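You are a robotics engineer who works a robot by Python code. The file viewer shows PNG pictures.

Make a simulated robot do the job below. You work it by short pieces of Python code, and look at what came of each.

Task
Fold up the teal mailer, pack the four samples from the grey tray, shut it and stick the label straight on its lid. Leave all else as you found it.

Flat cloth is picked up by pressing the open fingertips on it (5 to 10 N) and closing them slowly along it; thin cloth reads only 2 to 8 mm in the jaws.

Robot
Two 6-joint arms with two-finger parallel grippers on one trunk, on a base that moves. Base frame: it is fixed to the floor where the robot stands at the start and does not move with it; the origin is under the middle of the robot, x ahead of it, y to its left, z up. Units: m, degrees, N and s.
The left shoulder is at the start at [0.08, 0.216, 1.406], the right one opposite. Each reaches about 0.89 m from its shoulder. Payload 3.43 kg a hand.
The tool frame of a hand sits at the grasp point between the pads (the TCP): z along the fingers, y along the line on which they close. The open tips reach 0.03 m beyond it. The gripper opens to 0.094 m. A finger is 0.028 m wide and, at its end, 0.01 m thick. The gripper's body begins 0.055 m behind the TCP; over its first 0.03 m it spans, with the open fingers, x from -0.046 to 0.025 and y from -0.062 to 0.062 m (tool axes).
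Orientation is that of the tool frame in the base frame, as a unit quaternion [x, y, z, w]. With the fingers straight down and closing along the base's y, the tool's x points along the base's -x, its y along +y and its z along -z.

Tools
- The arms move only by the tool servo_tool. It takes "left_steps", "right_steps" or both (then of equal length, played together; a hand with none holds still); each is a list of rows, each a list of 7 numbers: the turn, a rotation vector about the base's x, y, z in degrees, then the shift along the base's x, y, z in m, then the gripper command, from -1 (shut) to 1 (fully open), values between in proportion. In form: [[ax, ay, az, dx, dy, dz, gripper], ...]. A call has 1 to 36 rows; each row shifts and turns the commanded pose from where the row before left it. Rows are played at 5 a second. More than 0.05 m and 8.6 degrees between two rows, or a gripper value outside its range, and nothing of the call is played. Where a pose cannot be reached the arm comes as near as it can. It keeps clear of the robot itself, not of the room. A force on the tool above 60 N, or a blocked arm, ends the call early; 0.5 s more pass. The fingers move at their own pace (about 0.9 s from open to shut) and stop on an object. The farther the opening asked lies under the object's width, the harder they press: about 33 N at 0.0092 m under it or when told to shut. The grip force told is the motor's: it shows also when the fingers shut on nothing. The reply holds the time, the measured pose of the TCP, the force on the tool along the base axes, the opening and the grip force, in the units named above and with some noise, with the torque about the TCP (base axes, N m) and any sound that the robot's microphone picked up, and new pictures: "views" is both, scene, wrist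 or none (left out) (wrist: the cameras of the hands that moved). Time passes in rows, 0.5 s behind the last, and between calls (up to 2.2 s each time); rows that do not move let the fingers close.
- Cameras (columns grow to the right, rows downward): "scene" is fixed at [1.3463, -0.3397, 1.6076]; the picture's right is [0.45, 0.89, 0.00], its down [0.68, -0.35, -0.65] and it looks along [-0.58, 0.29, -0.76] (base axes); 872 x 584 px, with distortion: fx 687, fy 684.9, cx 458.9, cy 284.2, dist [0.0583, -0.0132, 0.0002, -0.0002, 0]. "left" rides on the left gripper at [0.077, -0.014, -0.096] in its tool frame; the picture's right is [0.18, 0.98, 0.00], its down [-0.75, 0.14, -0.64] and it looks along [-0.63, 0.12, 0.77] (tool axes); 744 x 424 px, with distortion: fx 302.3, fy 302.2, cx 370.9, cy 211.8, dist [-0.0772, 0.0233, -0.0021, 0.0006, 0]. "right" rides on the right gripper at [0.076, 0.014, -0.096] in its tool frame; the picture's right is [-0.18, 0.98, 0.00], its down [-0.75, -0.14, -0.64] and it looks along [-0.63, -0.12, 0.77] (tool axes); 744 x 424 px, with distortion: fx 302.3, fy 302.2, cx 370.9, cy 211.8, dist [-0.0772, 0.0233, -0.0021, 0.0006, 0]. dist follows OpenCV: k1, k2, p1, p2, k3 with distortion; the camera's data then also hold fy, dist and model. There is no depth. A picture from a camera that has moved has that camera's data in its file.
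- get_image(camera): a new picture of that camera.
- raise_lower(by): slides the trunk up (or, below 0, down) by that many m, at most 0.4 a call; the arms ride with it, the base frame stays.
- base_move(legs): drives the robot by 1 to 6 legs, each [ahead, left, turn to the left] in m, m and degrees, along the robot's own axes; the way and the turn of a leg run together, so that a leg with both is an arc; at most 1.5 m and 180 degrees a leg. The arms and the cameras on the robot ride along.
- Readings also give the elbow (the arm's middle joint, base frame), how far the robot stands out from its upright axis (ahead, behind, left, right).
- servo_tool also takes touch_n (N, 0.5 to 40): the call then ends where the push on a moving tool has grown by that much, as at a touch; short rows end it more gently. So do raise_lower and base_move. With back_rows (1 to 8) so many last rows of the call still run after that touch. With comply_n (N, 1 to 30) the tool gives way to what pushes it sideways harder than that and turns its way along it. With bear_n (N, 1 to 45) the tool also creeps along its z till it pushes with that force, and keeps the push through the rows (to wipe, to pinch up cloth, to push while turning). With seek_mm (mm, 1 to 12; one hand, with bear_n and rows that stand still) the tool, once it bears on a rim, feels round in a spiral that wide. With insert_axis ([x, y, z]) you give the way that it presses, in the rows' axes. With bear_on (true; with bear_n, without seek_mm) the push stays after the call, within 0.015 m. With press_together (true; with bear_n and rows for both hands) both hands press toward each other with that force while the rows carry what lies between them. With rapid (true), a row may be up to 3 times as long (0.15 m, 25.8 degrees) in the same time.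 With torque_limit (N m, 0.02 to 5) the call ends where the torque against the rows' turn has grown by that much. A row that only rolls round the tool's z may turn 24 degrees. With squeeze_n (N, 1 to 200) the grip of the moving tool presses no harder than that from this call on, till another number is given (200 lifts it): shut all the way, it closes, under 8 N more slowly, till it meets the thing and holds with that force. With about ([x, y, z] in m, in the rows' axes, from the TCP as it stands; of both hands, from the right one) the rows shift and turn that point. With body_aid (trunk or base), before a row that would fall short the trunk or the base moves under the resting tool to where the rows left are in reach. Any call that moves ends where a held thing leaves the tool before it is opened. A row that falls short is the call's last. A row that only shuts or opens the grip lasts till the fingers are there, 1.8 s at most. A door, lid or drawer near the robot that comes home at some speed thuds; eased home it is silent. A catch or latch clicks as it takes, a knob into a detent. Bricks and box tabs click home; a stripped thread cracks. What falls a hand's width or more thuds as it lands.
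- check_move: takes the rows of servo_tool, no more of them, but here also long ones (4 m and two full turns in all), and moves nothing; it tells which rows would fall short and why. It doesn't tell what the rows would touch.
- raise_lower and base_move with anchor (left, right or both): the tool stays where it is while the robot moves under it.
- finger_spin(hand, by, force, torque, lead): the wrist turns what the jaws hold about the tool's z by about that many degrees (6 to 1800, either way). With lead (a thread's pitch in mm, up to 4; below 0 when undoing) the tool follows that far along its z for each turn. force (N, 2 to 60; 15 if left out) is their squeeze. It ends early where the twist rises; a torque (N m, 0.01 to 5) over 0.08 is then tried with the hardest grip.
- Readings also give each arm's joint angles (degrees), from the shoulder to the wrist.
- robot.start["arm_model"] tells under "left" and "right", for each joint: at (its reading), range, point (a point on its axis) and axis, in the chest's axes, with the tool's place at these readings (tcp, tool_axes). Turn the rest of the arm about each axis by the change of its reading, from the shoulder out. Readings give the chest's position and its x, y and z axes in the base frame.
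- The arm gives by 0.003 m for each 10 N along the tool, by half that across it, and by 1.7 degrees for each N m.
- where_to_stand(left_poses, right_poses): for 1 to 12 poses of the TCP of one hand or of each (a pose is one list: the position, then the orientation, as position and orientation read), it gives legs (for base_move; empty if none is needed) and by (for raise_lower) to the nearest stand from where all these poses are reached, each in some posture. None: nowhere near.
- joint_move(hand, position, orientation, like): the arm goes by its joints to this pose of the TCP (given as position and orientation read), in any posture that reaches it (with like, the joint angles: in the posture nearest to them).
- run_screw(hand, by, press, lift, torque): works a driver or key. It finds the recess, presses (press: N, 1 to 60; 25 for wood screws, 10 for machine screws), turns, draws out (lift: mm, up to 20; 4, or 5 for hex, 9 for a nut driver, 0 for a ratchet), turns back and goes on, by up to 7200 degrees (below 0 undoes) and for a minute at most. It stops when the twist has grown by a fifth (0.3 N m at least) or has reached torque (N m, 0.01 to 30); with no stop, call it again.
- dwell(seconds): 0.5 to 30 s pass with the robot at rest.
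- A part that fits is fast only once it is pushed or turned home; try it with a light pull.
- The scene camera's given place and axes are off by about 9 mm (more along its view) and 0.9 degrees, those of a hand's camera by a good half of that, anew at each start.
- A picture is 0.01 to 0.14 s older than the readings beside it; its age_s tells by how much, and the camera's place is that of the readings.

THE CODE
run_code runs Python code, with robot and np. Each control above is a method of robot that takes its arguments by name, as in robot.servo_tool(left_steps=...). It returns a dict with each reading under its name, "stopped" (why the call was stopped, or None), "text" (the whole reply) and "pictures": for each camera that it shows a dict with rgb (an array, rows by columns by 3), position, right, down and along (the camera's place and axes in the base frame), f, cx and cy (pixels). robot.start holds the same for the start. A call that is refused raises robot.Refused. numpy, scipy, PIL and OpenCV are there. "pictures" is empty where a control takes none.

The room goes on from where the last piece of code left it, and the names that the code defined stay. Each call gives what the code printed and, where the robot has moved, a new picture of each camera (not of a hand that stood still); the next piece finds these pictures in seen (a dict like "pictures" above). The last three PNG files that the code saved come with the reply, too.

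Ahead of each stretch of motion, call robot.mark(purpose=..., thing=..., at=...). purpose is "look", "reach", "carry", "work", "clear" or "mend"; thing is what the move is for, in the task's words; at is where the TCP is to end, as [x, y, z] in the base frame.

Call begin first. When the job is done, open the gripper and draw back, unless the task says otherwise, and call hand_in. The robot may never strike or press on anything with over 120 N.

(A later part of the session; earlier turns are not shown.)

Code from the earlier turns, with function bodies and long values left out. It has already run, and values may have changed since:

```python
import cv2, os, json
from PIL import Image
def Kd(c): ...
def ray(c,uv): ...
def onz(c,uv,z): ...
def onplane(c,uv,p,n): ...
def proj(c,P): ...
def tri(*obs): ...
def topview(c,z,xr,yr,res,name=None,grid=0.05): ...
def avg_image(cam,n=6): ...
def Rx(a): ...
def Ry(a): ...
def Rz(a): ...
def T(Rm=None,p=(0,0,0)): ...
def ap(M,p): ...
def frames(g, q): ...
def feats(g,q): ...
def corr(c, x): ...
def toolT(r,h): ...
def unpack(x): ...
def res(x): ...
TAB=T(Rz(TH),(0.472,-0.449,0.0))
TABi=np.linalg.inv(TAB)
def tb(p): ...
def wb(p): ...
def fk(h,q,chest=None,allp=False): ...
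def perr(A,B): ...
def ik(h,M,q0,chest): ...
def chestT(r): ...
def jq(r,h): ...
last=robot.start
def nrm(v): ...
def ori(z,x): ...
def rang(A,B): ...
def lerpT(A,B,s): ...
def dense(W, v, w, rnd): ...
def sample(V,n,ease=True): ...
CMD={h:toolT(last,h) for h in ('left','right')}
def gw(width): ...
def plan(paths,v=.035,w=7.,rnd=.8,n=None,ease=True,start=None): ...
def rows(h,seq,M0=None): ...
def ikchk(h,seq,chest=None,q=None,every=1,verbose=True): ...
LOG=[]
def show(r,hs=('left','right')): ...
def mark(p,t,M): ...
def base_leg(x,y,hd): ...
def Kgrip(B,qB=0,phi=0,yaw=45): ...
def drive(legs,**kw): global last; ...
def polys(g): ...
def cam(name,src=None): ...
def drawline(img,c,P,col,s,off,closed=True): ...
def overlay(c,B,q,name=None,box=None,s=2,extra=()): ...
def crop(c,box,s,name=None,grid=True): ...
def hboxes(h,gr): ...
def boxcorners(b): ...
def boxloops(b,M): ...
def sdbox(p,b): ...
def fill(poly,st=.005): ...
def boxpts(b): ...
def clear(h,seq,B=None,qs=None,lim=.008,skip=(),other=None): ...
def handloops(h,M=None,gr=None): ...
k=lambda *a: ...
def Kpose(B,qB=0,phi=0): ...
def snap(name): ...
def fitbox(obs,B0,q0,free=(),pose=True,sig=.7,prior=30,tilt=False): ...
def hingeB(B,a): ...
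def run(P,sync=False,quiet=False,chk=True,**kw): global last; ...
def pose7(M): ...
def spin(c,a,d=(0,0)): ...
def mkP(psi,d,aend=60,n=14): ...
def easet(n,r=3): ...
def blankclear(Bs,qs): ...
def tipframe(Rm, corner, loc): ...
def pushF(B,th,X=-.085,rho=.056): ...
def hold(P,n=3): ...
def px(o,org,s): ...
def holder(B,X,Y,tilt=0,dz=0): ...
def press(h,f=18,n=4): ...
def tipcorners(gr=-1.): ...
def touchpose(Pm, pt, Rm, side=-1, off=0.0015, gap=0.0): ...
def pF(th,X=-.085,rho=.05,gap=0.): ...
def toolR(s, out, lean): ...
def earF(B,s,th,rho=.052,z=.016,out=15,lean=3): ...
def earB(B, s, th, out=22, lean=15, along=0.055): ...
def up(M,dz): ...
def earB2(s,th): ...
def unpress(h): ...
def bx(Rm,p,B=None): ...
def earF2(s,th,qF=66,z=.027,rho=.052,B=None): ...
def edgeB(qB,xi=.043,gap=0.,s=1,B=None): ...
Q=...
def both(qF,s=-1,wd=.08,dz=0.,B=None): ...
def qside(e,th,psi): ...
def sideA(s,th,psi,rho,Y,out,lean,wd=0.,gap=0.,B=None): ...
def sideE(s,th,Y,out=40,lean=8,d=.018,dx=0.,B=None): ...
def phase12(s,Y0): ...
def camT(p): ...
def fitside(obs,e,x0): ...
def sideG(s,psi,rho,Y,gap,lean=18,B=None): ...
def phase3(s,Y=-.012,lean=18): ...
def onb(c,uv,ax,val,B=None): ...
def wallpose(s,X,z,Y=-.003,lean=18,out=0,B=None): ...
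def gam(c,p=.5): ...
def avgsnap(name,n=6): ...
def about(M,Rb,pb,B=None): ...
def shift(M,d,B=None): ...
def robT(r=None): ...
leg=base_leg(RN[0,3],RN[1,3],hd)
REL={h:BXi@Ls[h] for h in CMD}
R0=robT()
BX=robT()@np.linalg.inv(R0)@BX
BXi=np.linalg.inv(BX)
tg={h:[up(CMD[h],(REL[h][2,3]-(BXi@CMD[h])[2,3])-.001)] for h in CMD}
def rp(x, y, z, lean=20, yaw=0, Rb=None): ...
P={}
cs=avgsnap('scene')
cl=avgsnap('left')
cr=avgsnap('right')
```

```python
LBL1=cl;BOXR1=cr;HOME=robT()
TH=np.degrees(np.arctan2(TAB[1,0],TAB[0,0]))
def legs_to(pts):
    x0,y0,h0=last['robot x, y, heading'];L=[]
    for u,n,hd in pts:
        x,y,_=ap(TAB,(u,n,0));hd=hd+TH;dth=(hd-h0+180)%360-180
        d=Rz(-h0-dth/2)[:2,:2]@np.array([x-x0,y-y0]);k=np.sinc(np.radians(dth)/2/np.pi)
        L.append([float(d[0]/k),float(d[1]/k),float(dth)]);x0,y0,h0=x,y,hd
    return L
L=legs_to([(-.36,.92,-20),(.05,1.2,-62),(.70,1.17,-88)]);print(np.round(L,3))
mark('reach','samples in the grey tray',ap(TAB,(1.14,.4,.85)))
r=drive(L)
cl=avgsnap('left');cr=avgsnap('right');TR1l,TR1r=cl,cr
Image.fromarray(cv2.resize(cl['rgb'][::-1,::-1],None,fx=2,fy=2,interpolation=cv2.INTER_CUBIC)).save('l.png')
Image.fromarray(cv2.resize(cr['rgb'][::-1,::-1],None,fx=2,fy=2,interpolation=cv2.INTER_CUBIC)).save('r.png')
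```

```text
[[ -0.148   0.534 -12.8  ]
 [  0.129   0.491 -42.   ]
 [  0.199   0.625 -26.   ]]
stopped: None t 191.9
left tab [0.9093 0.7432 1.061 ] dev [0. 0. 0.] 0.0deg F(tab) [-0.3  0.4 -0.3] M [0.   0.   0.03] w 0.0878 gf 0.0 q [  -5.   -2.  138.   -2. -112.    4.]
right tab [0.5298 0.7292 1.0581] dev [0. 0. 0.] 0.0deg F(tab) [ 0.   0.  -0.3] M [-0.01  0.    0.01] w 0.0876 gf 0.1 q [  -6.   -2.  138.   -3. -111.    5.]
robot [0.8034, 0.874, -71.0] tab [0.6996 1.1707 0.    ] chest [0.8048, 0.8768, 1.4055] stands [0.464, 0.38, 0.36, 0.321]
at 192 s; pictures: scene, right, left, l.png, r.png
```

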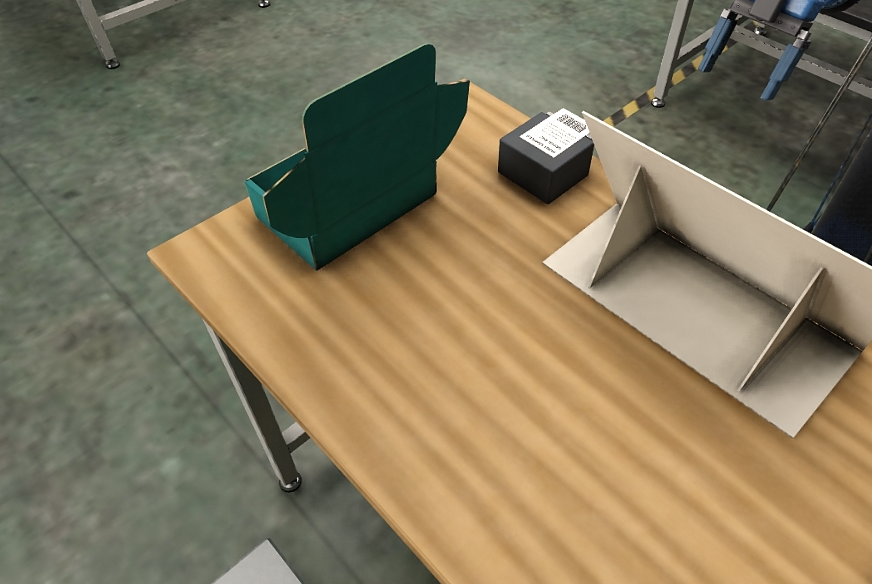

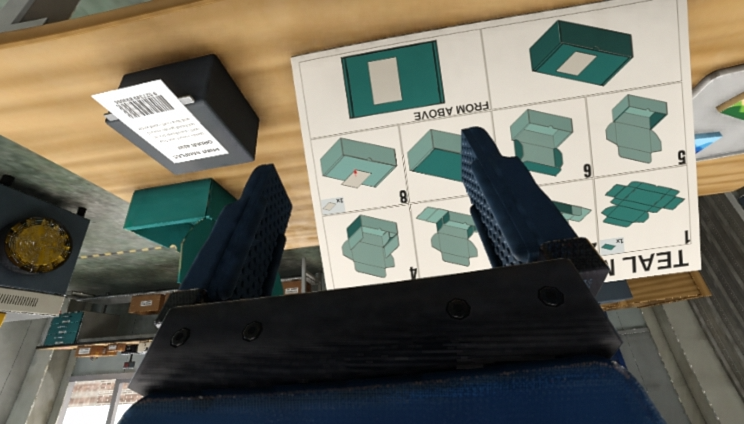

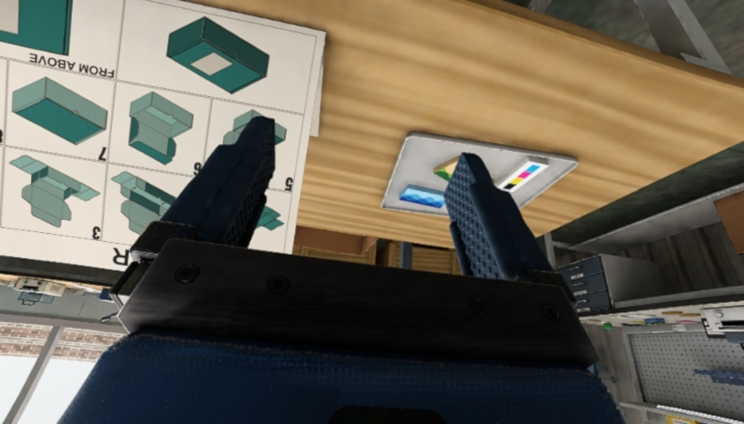

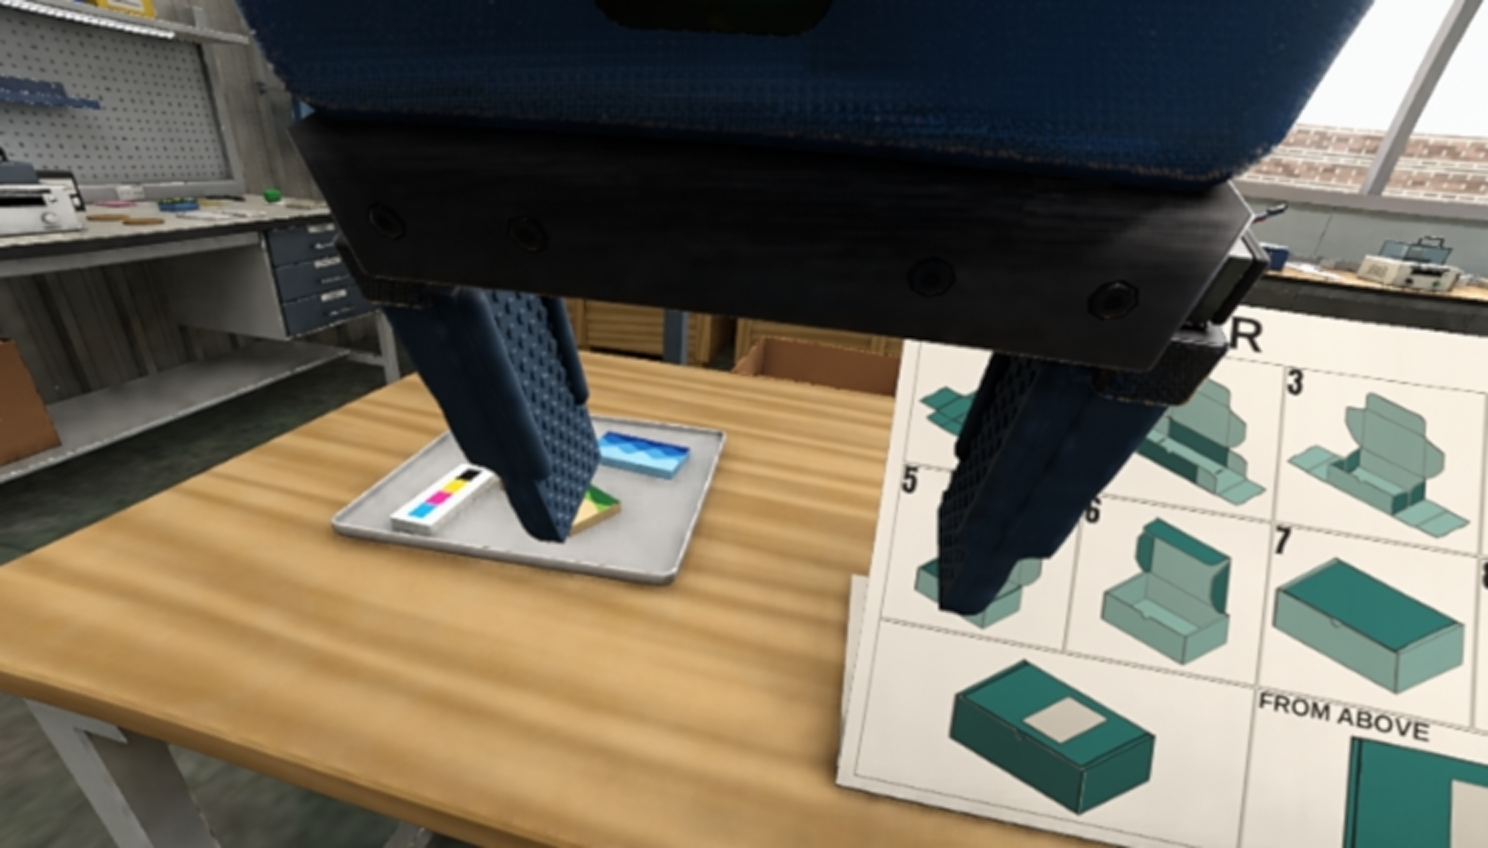

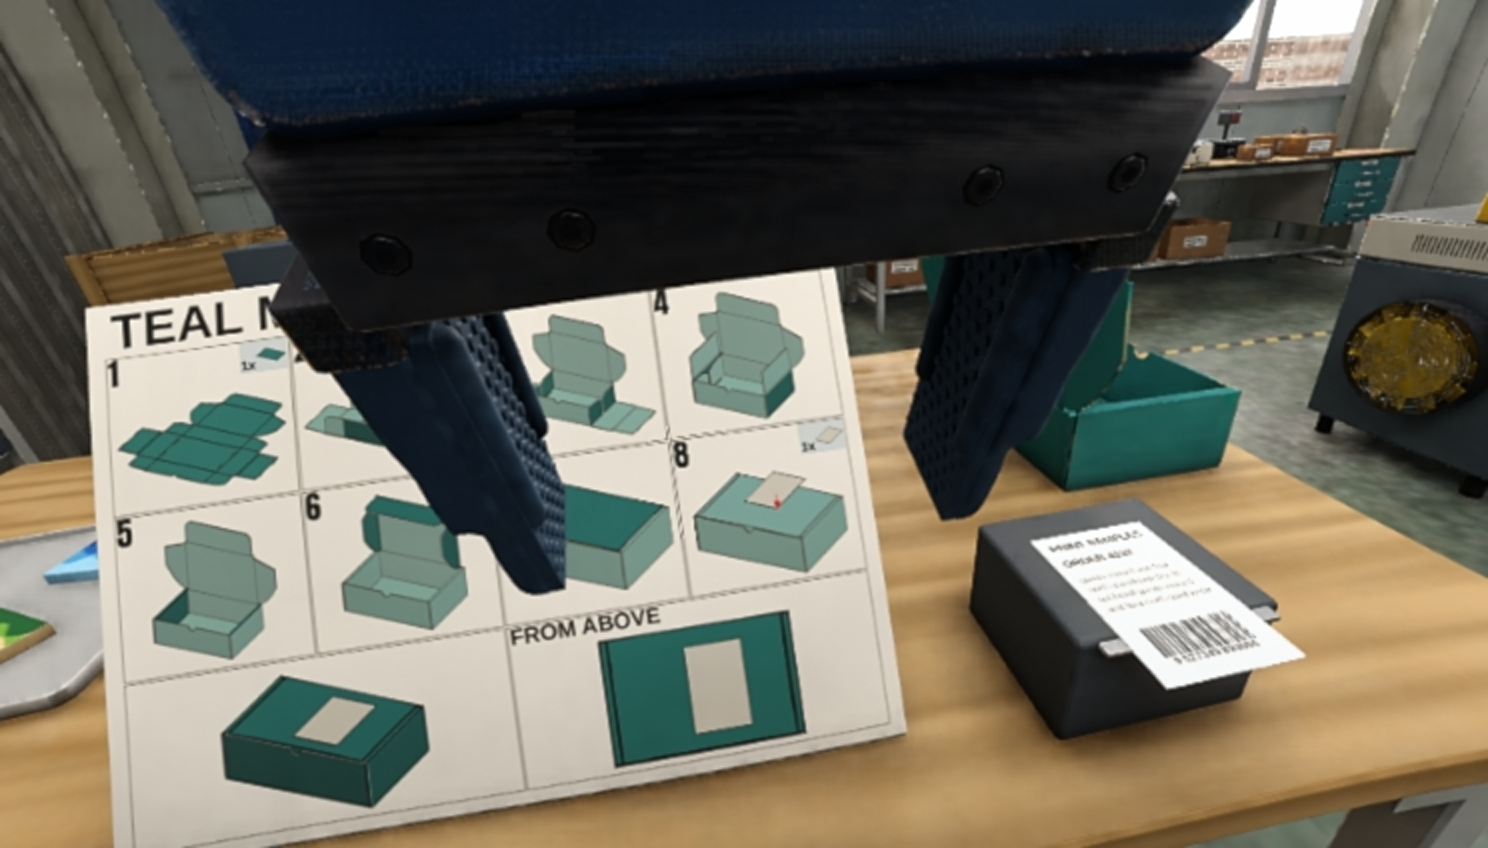

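```python
cr=avgsnap('right',12);TR1r=cr
# card plane from corners seen by both cameras
def tri2(a,ua,b,ub):
    o1,v1=ray(a,ua);o2,v2=ray(b,ub);s=np.linalg.lstsq(np.c_[v1,-v2],o2-o1,rcond=None)[0];p=o1+v1*s[0];q=o2+v2*s[1];return (p+q)/2,np.linalg.norm(p-q)
def planeview(c,O,ex,ey,w,h,res):
    xs=np.arange(0,w,res);ys=np.arange(0,h,res);Xg,Yg=np.meshgrid(xs,ys)
    Pw=O+Xg.reshape(-1,1)*ex+Yg.reshape(-1,1)*ey
    uv=proj(c,Pw).reshape(len(ys),len(xs),2).astype(np.float32)
    return cv2.remap(c['rgb'],uv[...,0],uv[...,1],cv2.INTER_CUBIC)
pA=onz(cr,(290.5,57),.803);pT=onz(cr,(700.5,270),1.06);print(tb(pA),tb(pT))
ex=-TAB[:3,0];a=tb(pA);t=tb(pT);ey=nrm(TAB[:3,:3]@np.array([0,a[1]-t[1],a[2]-t[2]]))
O=pT+TAB[:3,0]*.01-ey*.01
Image.fromarray(planeview(cr,O,ex,ey,.46,.34,.00033)).save('r.png')
crop(cr,(330,30,460,130),10,'s.png')
```

```text
[0.4453 0.6242 0.803 ] [0.9147 0.4294 1.06  ]
at 192 s; pictures: r.png, s.png
```

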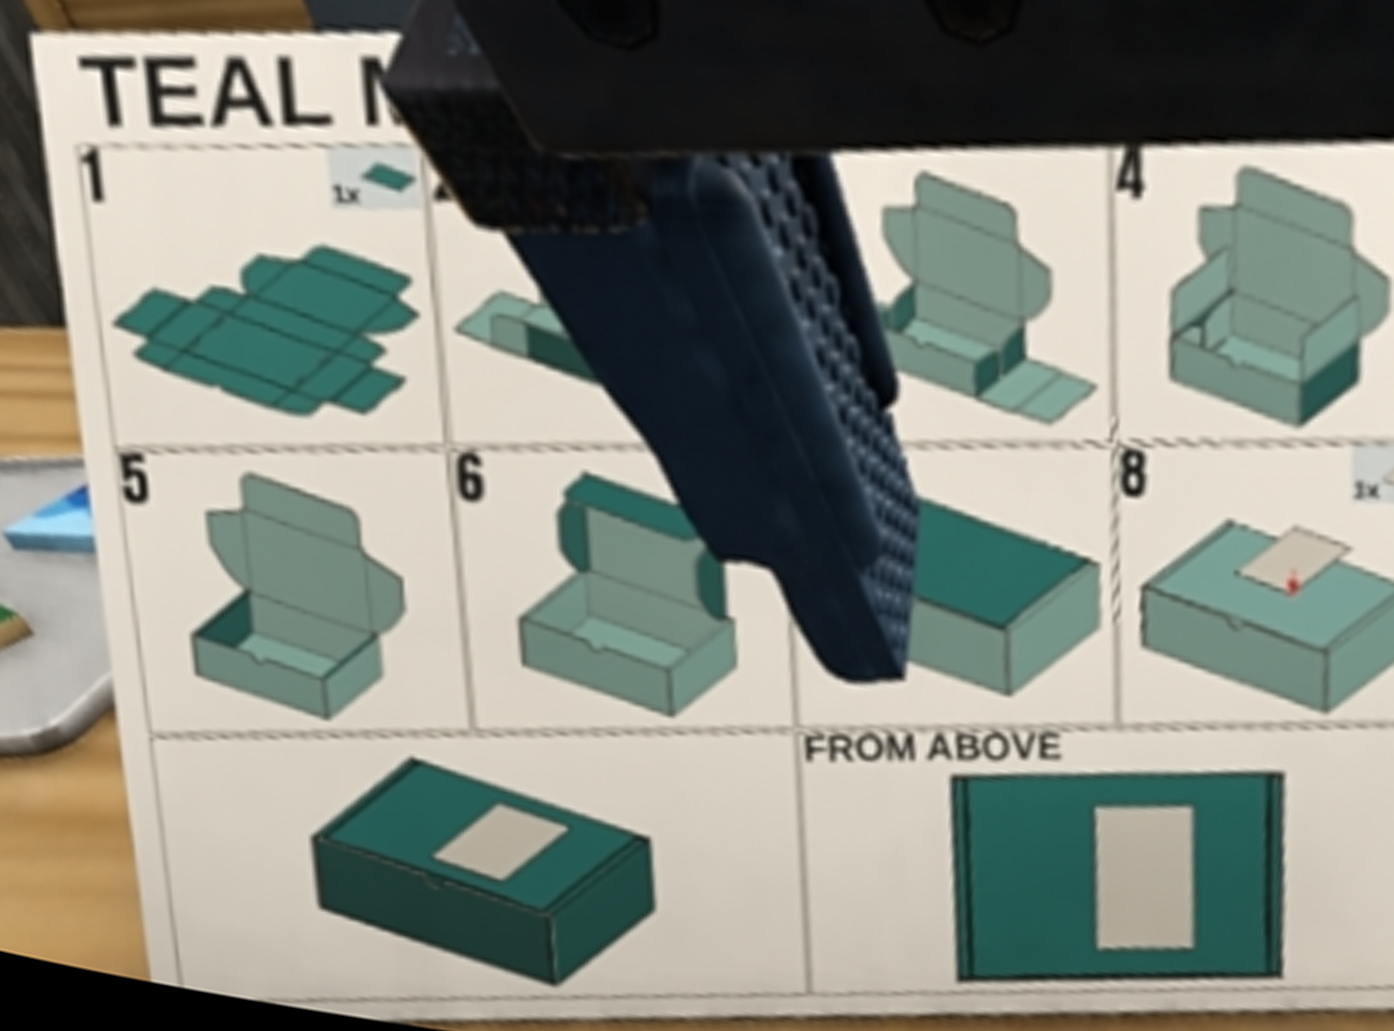

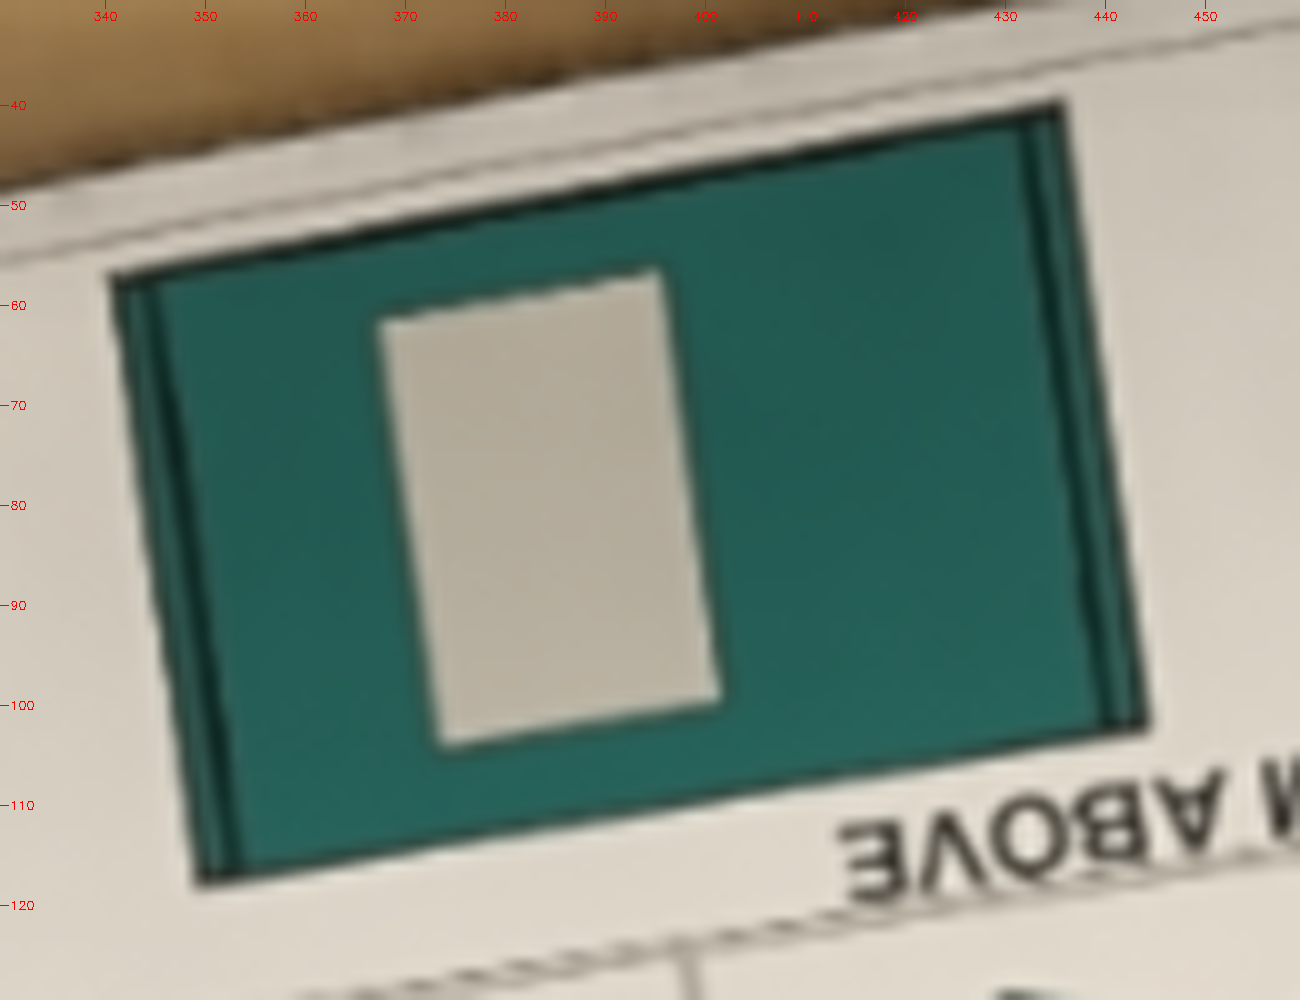

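```python
def tabview(c,z,ur,nr,res,name=None,grid=.05):
    # seen from the left side: u grows to the left, n grows downward
    O=ap(TAB,(ur[1],nr[0],z))
    im=planeview(c,O,-TAB[:3,0],TAB[:3,1],ur[1]-ur[0],nr[1]-nr[0],res).copy();ov=im.copy()
    for u in np.arange(np.ceil(ur[0]/grid)*grid,ur[1],grid):
        x=int(round((ur[1]-u)/res));cv2.line(ov,(x,0),(x,im.shape[0]),(255,255,255),1);cv2.putText(im,'%.2f'%u,(x+2,12),0,.45,(255,0,0),1)
    for n in np.arange(np.ceil(nr[0]/grid)*grid,nr[1],grid):
        y=int(round((n-nr[0])/res));cv2.line(ov,(0,y),(im.shape[1],y),(255,255,255),1);cv2.putText(im,'%.2f'%n,(2,y-2),0,.45,(255,0,0),1)
    im=cv2.addWeighted(ov,.25,im,.75,0)
    if name: Image.fromarray(im).save(name)
    return im
cl=avgsnap('left',10);TR1l=cl
tabview(cl,.815,(.85,1.55),(-.02,.72),.0007,'l.png');crop(cl,(370,110,600,230),6,'r.png')
```

```text
at 192 s; pictures: l.png, r.png
```

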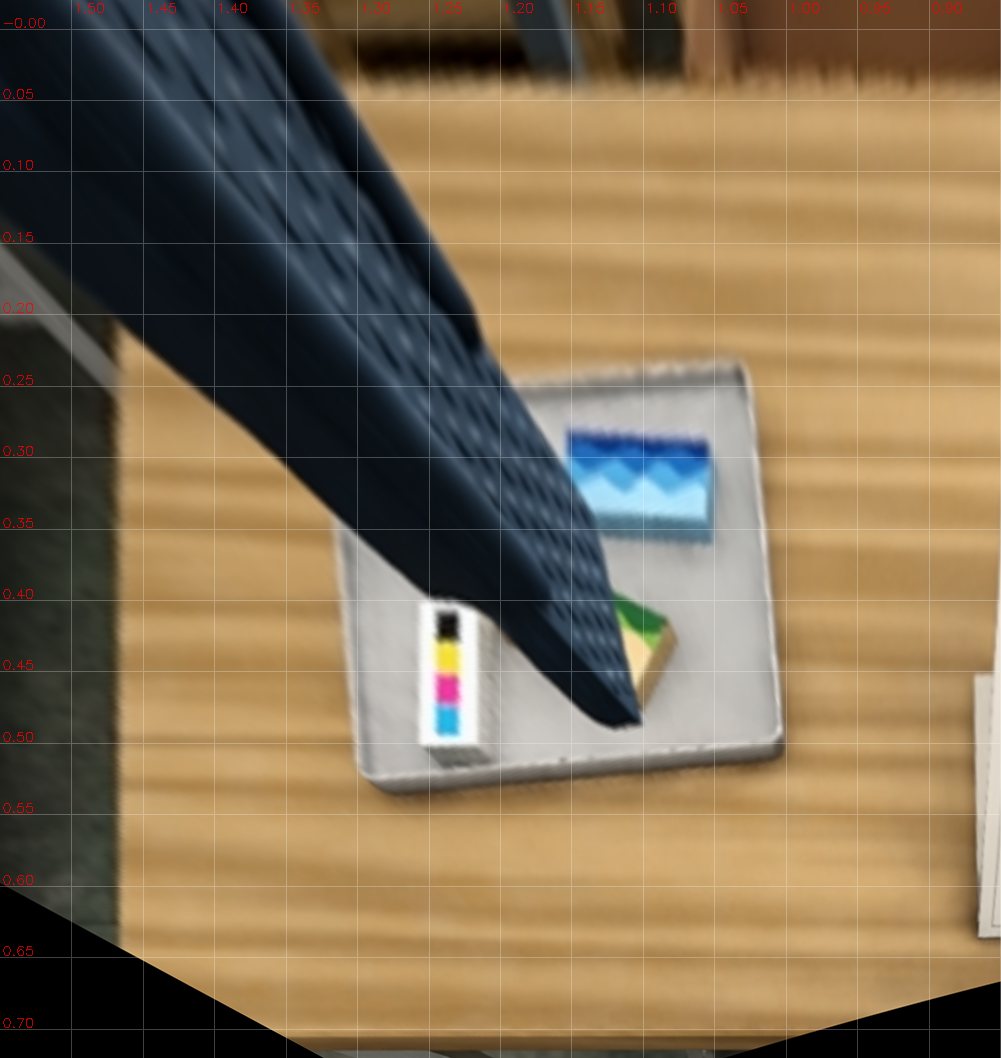

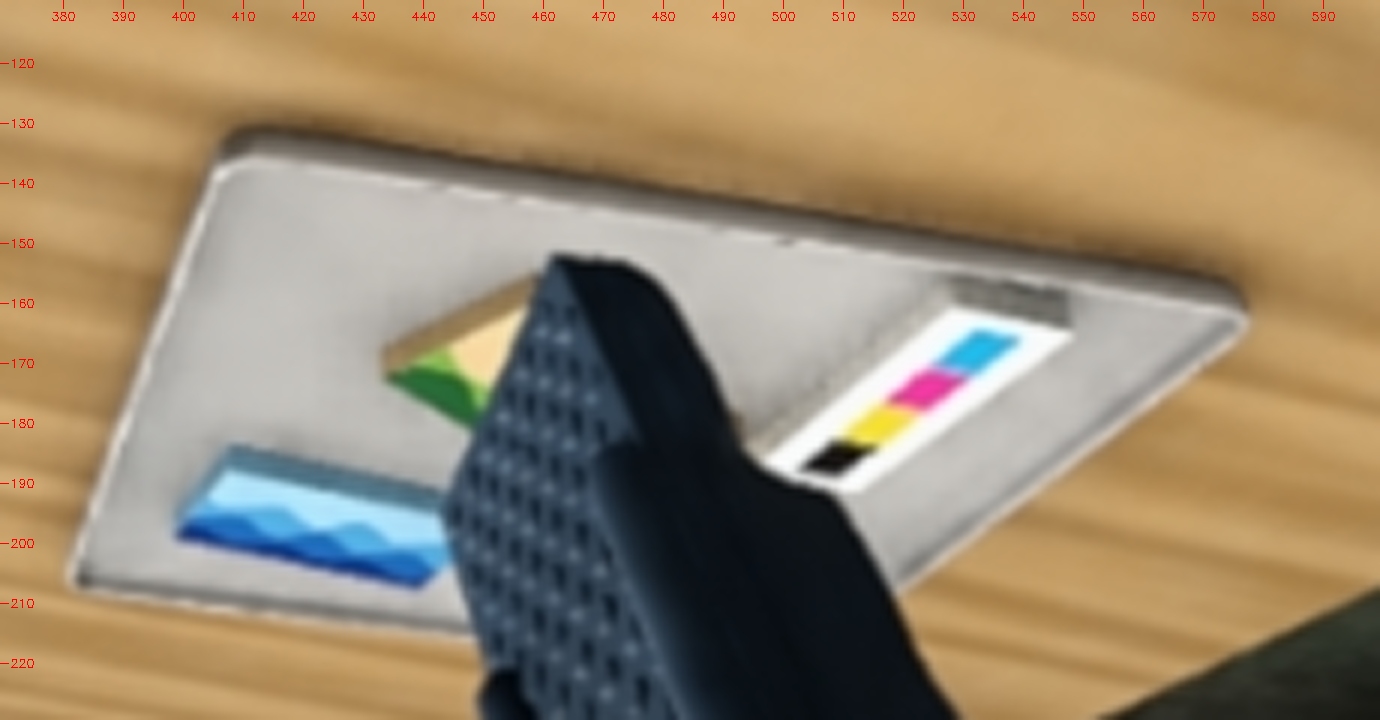

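```python
LBLC=(-.0206,0.)
L=legs_to([(1.17,1.0,-90)]);print(np.round(L,3))
r=drive(L);TRAYSTAND=robT()
cl=avgsnap('left',8);cr=avgsnap('right',8);TR2l,TR2r=cl,cr
tabview(cl,.815,(.95,1.40),(.18,.58),.0005,'l.png');tabview(cr,.815,(.95,1.40),(.18,.58),.0005,'r.png')
```

```text
[[ 0.18   0.467 -2.2  ]]
stopped: None t 195.3
left tab [1.3629 0.5631 1.0598] dev [0. 0. 0.] 0.0deg F(tab) [ 0.6  0.3 -0.8] M [-0.    0.02 -0.01] w 0.0878 gf 0.1 q [  -5.   -2.  138.   -2. -112.    4.]
right tab [0.9808 0.5625 1.0576] dev [0. 0. 0.] 0.0deg F(tab) [ 0.4 -0.5  0.2] M [-0.01  0.02 -0.01] w 0.0876 gf 0.0 q [  -6.   -2.  138.   -3. -111.    5.]
robot [1.3069, 0.8454, -73.5] tab [1.1734 0.9978 0.    ] chest [1.3047, 0.8472, 1.4062] stands [0.464, 0.383, 0.38, 0.353]
at 195 s; pictures: scene, right, left, l.png, r.png
```

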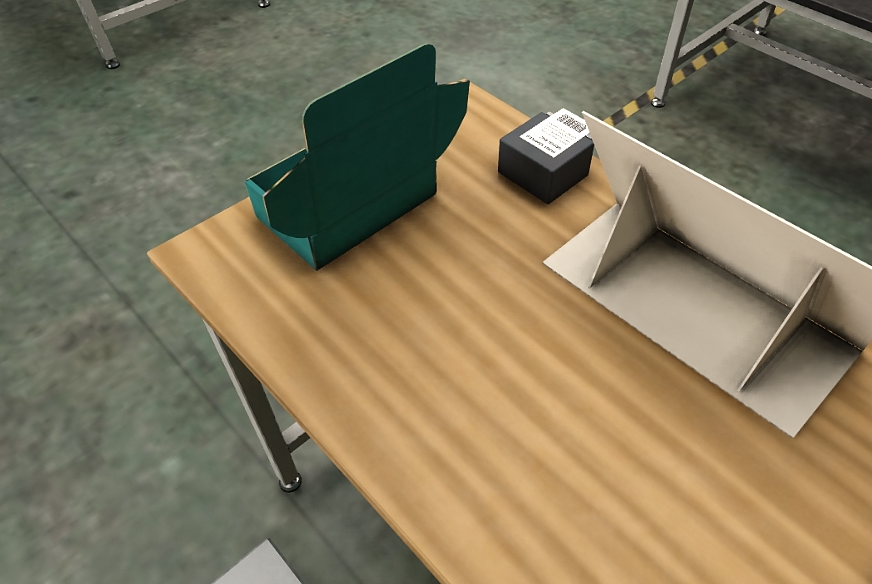

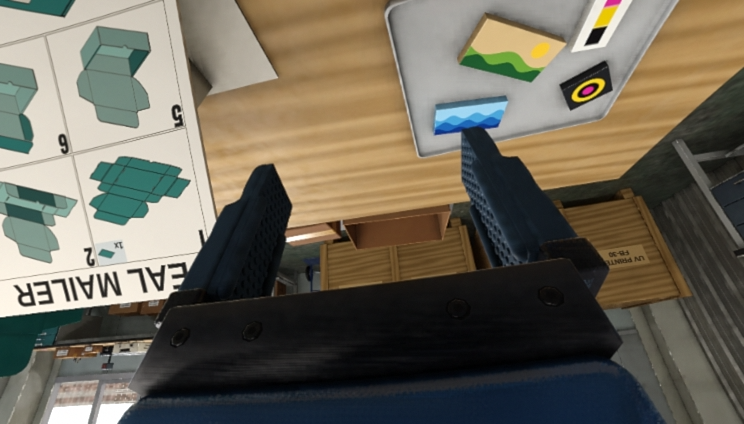

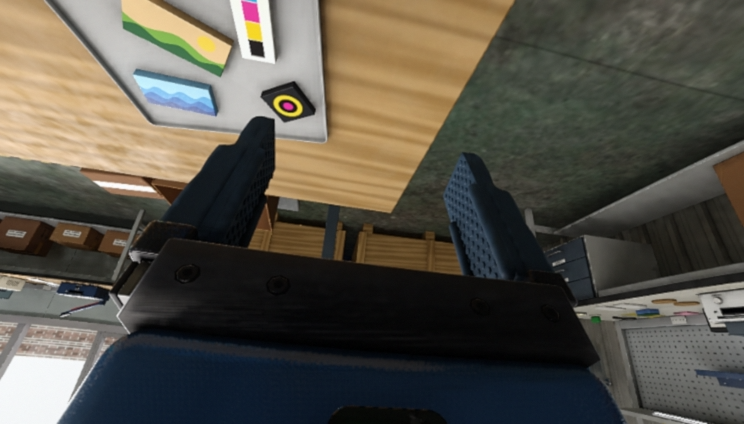

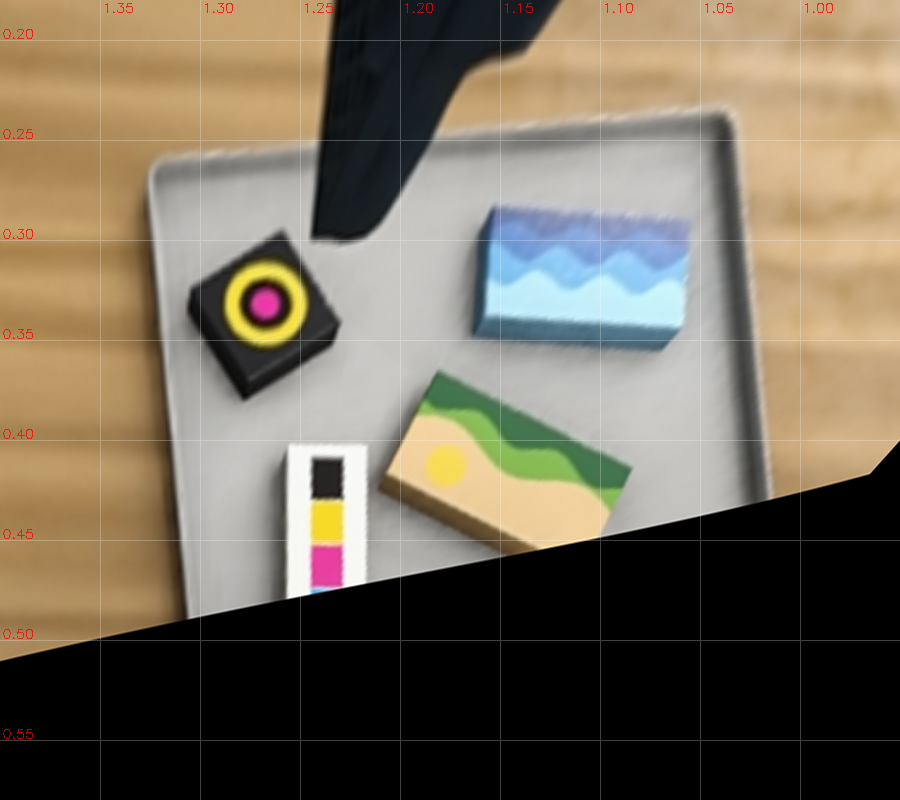

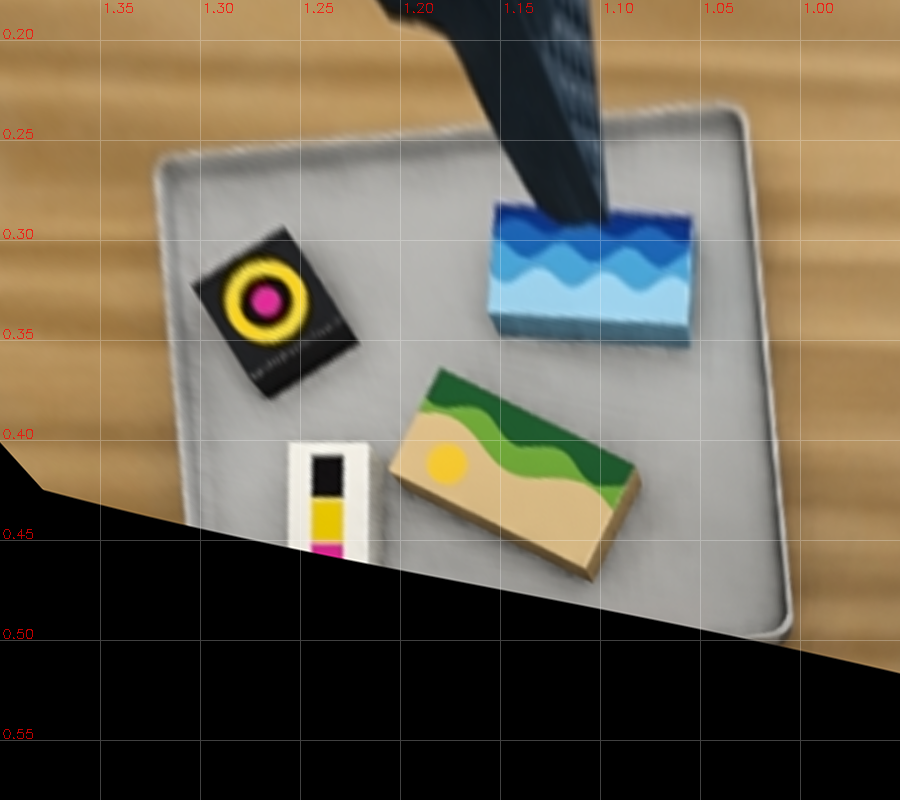

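```python
SM=dict(blue=(1.1044,.3121,-4.1+90,.054,.100),green=(1.1435,.414,-26.8+90,.0575,.110),black=(1.2668,.3312,122.4,.055,.055),cmyk=(1.236,.4515,0.,.040,.101))
def gpose(u,n,ang,z=.836):
    # ang: the tool's y in table axes
    a=np.radians(ang);y=np.array([np.cos(a),np.sin(a),0]);zz=np.array([0,0,-1.])
    return TAB@T(np.array([np.cross(y,zz),y,zz]).T,(u,n,z))
def smpoly(k,z=.815):
    u,n,a,w,l=SM[k];M=gpose(u,n,a,z);return ap(M,[(sx*l/2,sy*w/2,0) for sx,sy in((1,1),(1,-1),(-1,-1),(-1,1),(1,1))])
G={'green':gpose(*SM['green'][:3]),'blue':gpose(*SM['blue'][:3]),'black':gpose(*SM['black'][:2],SM['black'][2]-180),'cmyk':gpose(*SM['cmyk'][:3])}
Ri=np.linalg.inv(robT())
for k,h in (('green','right'),('blue','right'),('black','left'),('cmyk','left')):
    print(k,(Ri@G[k])[:3,3].round(3),(Ri@G[k])[:3,0].round(2))
    for dz in (0,-.05,-.1): ikchk(h,[lerpT(CMD[h],up(G[k],.06),t) for t in np.linspace(0,1,8)]+[G[k]],chest=up(chestT(last),dz))
for a,b in (('green','black'),('blue','cmyk')):
    clear('right',[(G[a],gw(.08))],other=(G[b],gw(.078)))
overlay(cl,None,Q,'l.png',(100,0,360,160),5,extra=[smpoly(k) for k in SM]);overlay(cr,None,Q,'r.png',(400,0,660,160),5,extra=[smpoly(k) for k in SM])
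```

```text
green [ 0.584 -0.027  0.836] [-0.45 -0.89  0.  ]
right maxerr mm 0.0@7 min [ -21.   -2.   47.   -3. -111.  -43.] max [ -6.  34. 137.   1. -81.   4.] end [-21.  34.  47.   0. -81. -43.] jump 16
right maxerr mm 16.4@0 min [ -21.    1.   60.   -3. -115.  -43.] max [ -6.  32. 142.   1. -92.   4.] end [-21.  32.  60.   0. -92. -43.] jump 15
right maxerr mm 42.6@0 min [ -21.    3.   69.   -4. -115.  -43.] max [  -6.   34.  147.    1. -101.    3.] end [ -21.   32.   69.    0. -101.  -43.] jump 13
blue [ 0.686 -0.065  0.836] [-0.07 -1.    0.  ]
right maxerr mm 32.1@8 min [ -14.   -2.   12.   -3. -111.  -72.] max [ -6.  58. 137.   3. -60.   4.] end [-14.  53.  12.   0. -60. -72.] jump 41
right maxerr mm 16.4@0 min [ -14.    1.   12.   -3. -115.  -72.] max [ -6.  57. 142.   3. -67.   4.] end [-14.  57.  12.   0. -67. -72.] jump 34
right maxerr mm 42.6@0 min [ -14.    3.   23.   -4. -115.  -72.] max [ -6.  57. 147.   3. -79.   3.] end [-14.  57.  23.   0. -79. -72.] jump 26
black [0.666 0.097 0.836] [-0.54  0.84  0.  ]
left maxerr mm 14.1@8 min [ -11.   -2.   12.   -2. -111.  -46.] max [ -5.  52. 138.   2. -62.   4.] end [-11.  52.  12.  -0. -62. -46.] jump 30
left maxerr mm 17.5@0 min [ -11.    1.   28.   -3. -115.  -46.] max [ -5.  49. 143.   2. -77.   3.] end [-11.  49.  28.  -0. -77. -46.] jump 23
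left maxerr mm 44.1@0 min [ -11.    3.   45.   -3. -115.  -46.] max [ -5.  45. 147.   2. -90.   3.] end [-11.  45.  45.  -0. -90. -46.] jump 20
cmyk [0.546 0.065 0.836] [-1.   -0.01  0.  ]
left maxerr mm 0.0@7 min [ -18.   -2.   66.   -3. -111.    4.] max [ -5.  23. 138.  -0. -88.  18.] end [-18.  23.  66.  -0. -88.  18.] jump 12
left maxerr mm 17.5@0 min [ -18.    1.   75.   -4. -115.    3.] max [ -5.  23. 143.  -0. -98.  18.] end [-18.  22.  75.  -0. -98.  18.] jump 11
left maxerr mm 44.1@0 min [ -18.    3.   83.   -4. -115.    3.] max [  -5.   25.  147.   -0. -106.   18.] end [ -18.   23.   83.   -0. -106.   18.] jump 11
right close: tip+/table 7@0, tip-/table 7@0
right close: tip+/table 7@0, tip-/table 7@0
at 195 s; pictures: l.png, r.png
```

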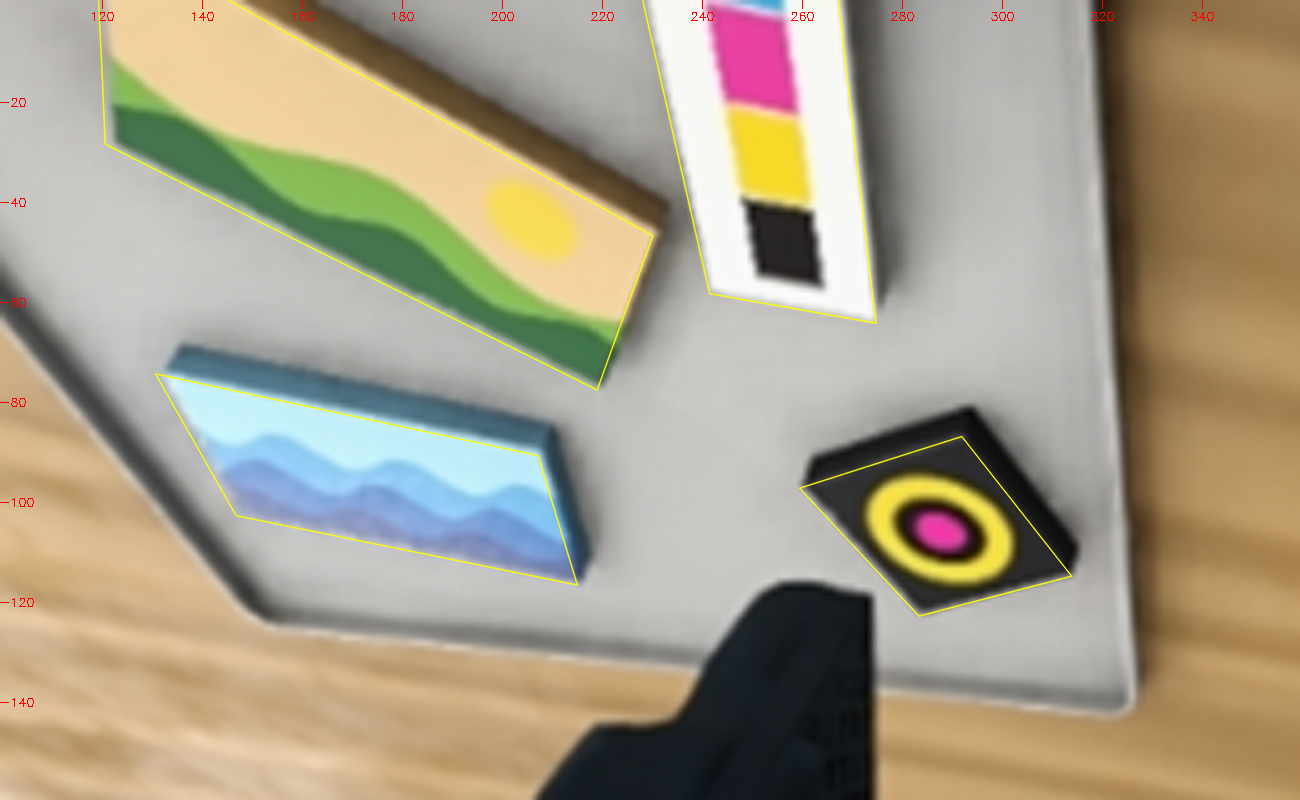

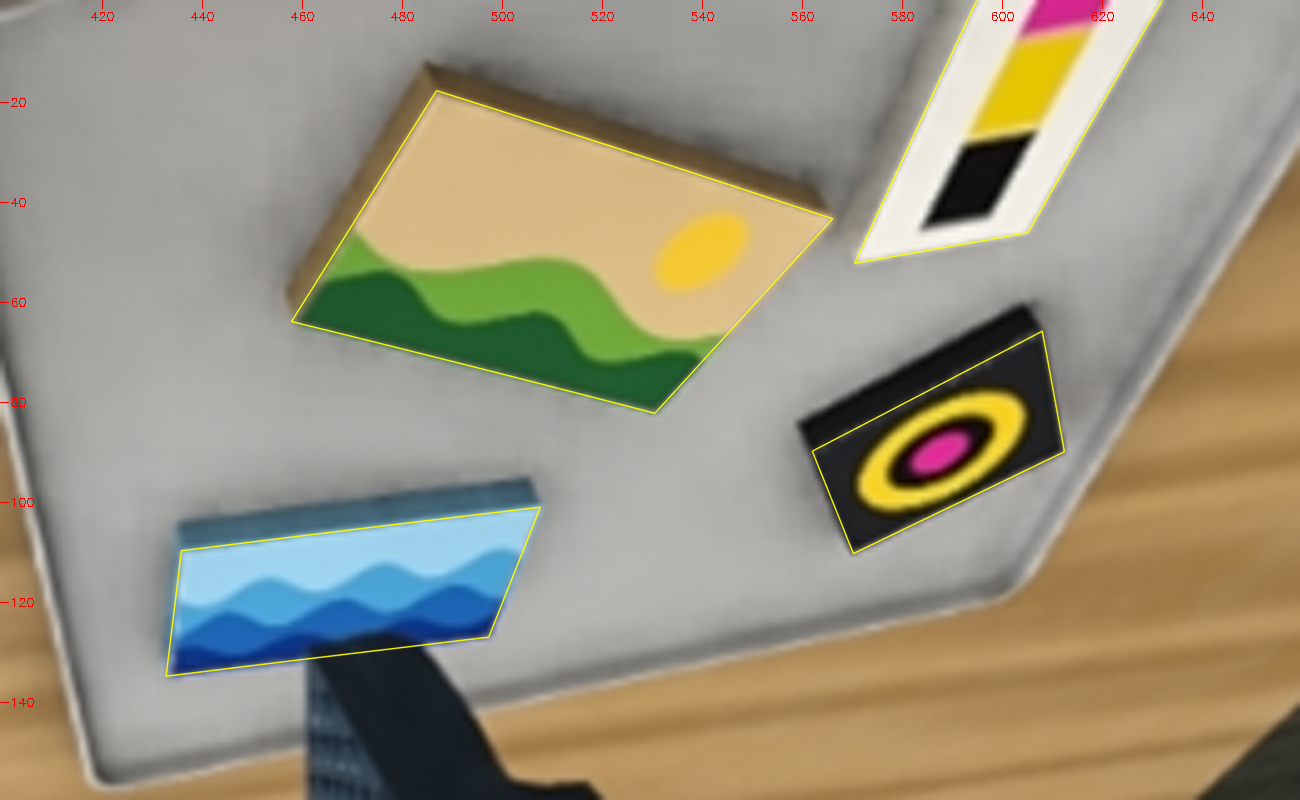

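```python
def lift(by,**kw):
    global last
    r=robot.raise_lower(by=by,**kw);last=r;LOG.append(r)
    for h in CMD: CMD[h]=toolT(r,h)
    print('chest',r['chest position'],r['stopped']);return r
mark('reach','green and black samples',G['green'])
lift(-.12)
P=plan({'right':[(up(G['green'],.035),gw(.080))],'left':[(up(G['black'],.035),gw(.076))]},v=.03,w=8)
clear('right',P['right'],other=P['left']);ikchk('right',P['right']);ikchk('left',P['left'])
r=run(P,squeeze_n=15)
cl=snap('left');cr=snap('right')
overlay(cl,None,Q,'l.png',None,2,extra=[smpoly(k) for k in SM]);overlay(cr,None,Q,'r.png',None,2,extra=[smpoly(k) for k in SM])
```

```text
chest [1.3023, 0.8465, 1.2853] None
right close: none
right maxerr mm 0.0@2 min [ -21.   -1.   76.   -3. -114.  -43.] max [  -7.   33.  136.    1. -110.    3.] end [ -21.   33.   76.    0. -110.  -43.] jump 8
left maxerr mm 0.0@1 min [ -11.   -1.   56.   -2. -113.  -46.] max [  -5.   45.  137.    2. -101.    2.] end [ -11.   45.   56.    0. -101.  -46.] jump 12
stopped: None t 200.4
left tab [1.2658 0.3316 0.8703] dev [-1.   0.4 -0.7] 0.1deg F(tab) [ 0.5 -0.5  0.2] M [ 0.   -0.02  0.  ] w 0.0767 gf 0.0 q [ -11.   44.   56.    0. -100.  -46.]
right tab [1.1432 0.4145 0.8705] dev [-0.3  0.5 -0.5] 0.3deg F(tab) [ 0.4  0.2 -0.8] M [-0.02 -0.03 -0.02] w 0.0797 gf 0.1 q [ -21.   33.   77.    0. -110.  -43.]
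  | left joints allow a turn about the tool's z of: [120.0, -210.0]
  | right joints allow a turn about the tool's z of: [210.0, -130.0]
at 200 s; pictures: scene, right, left, l.png, r.png
```

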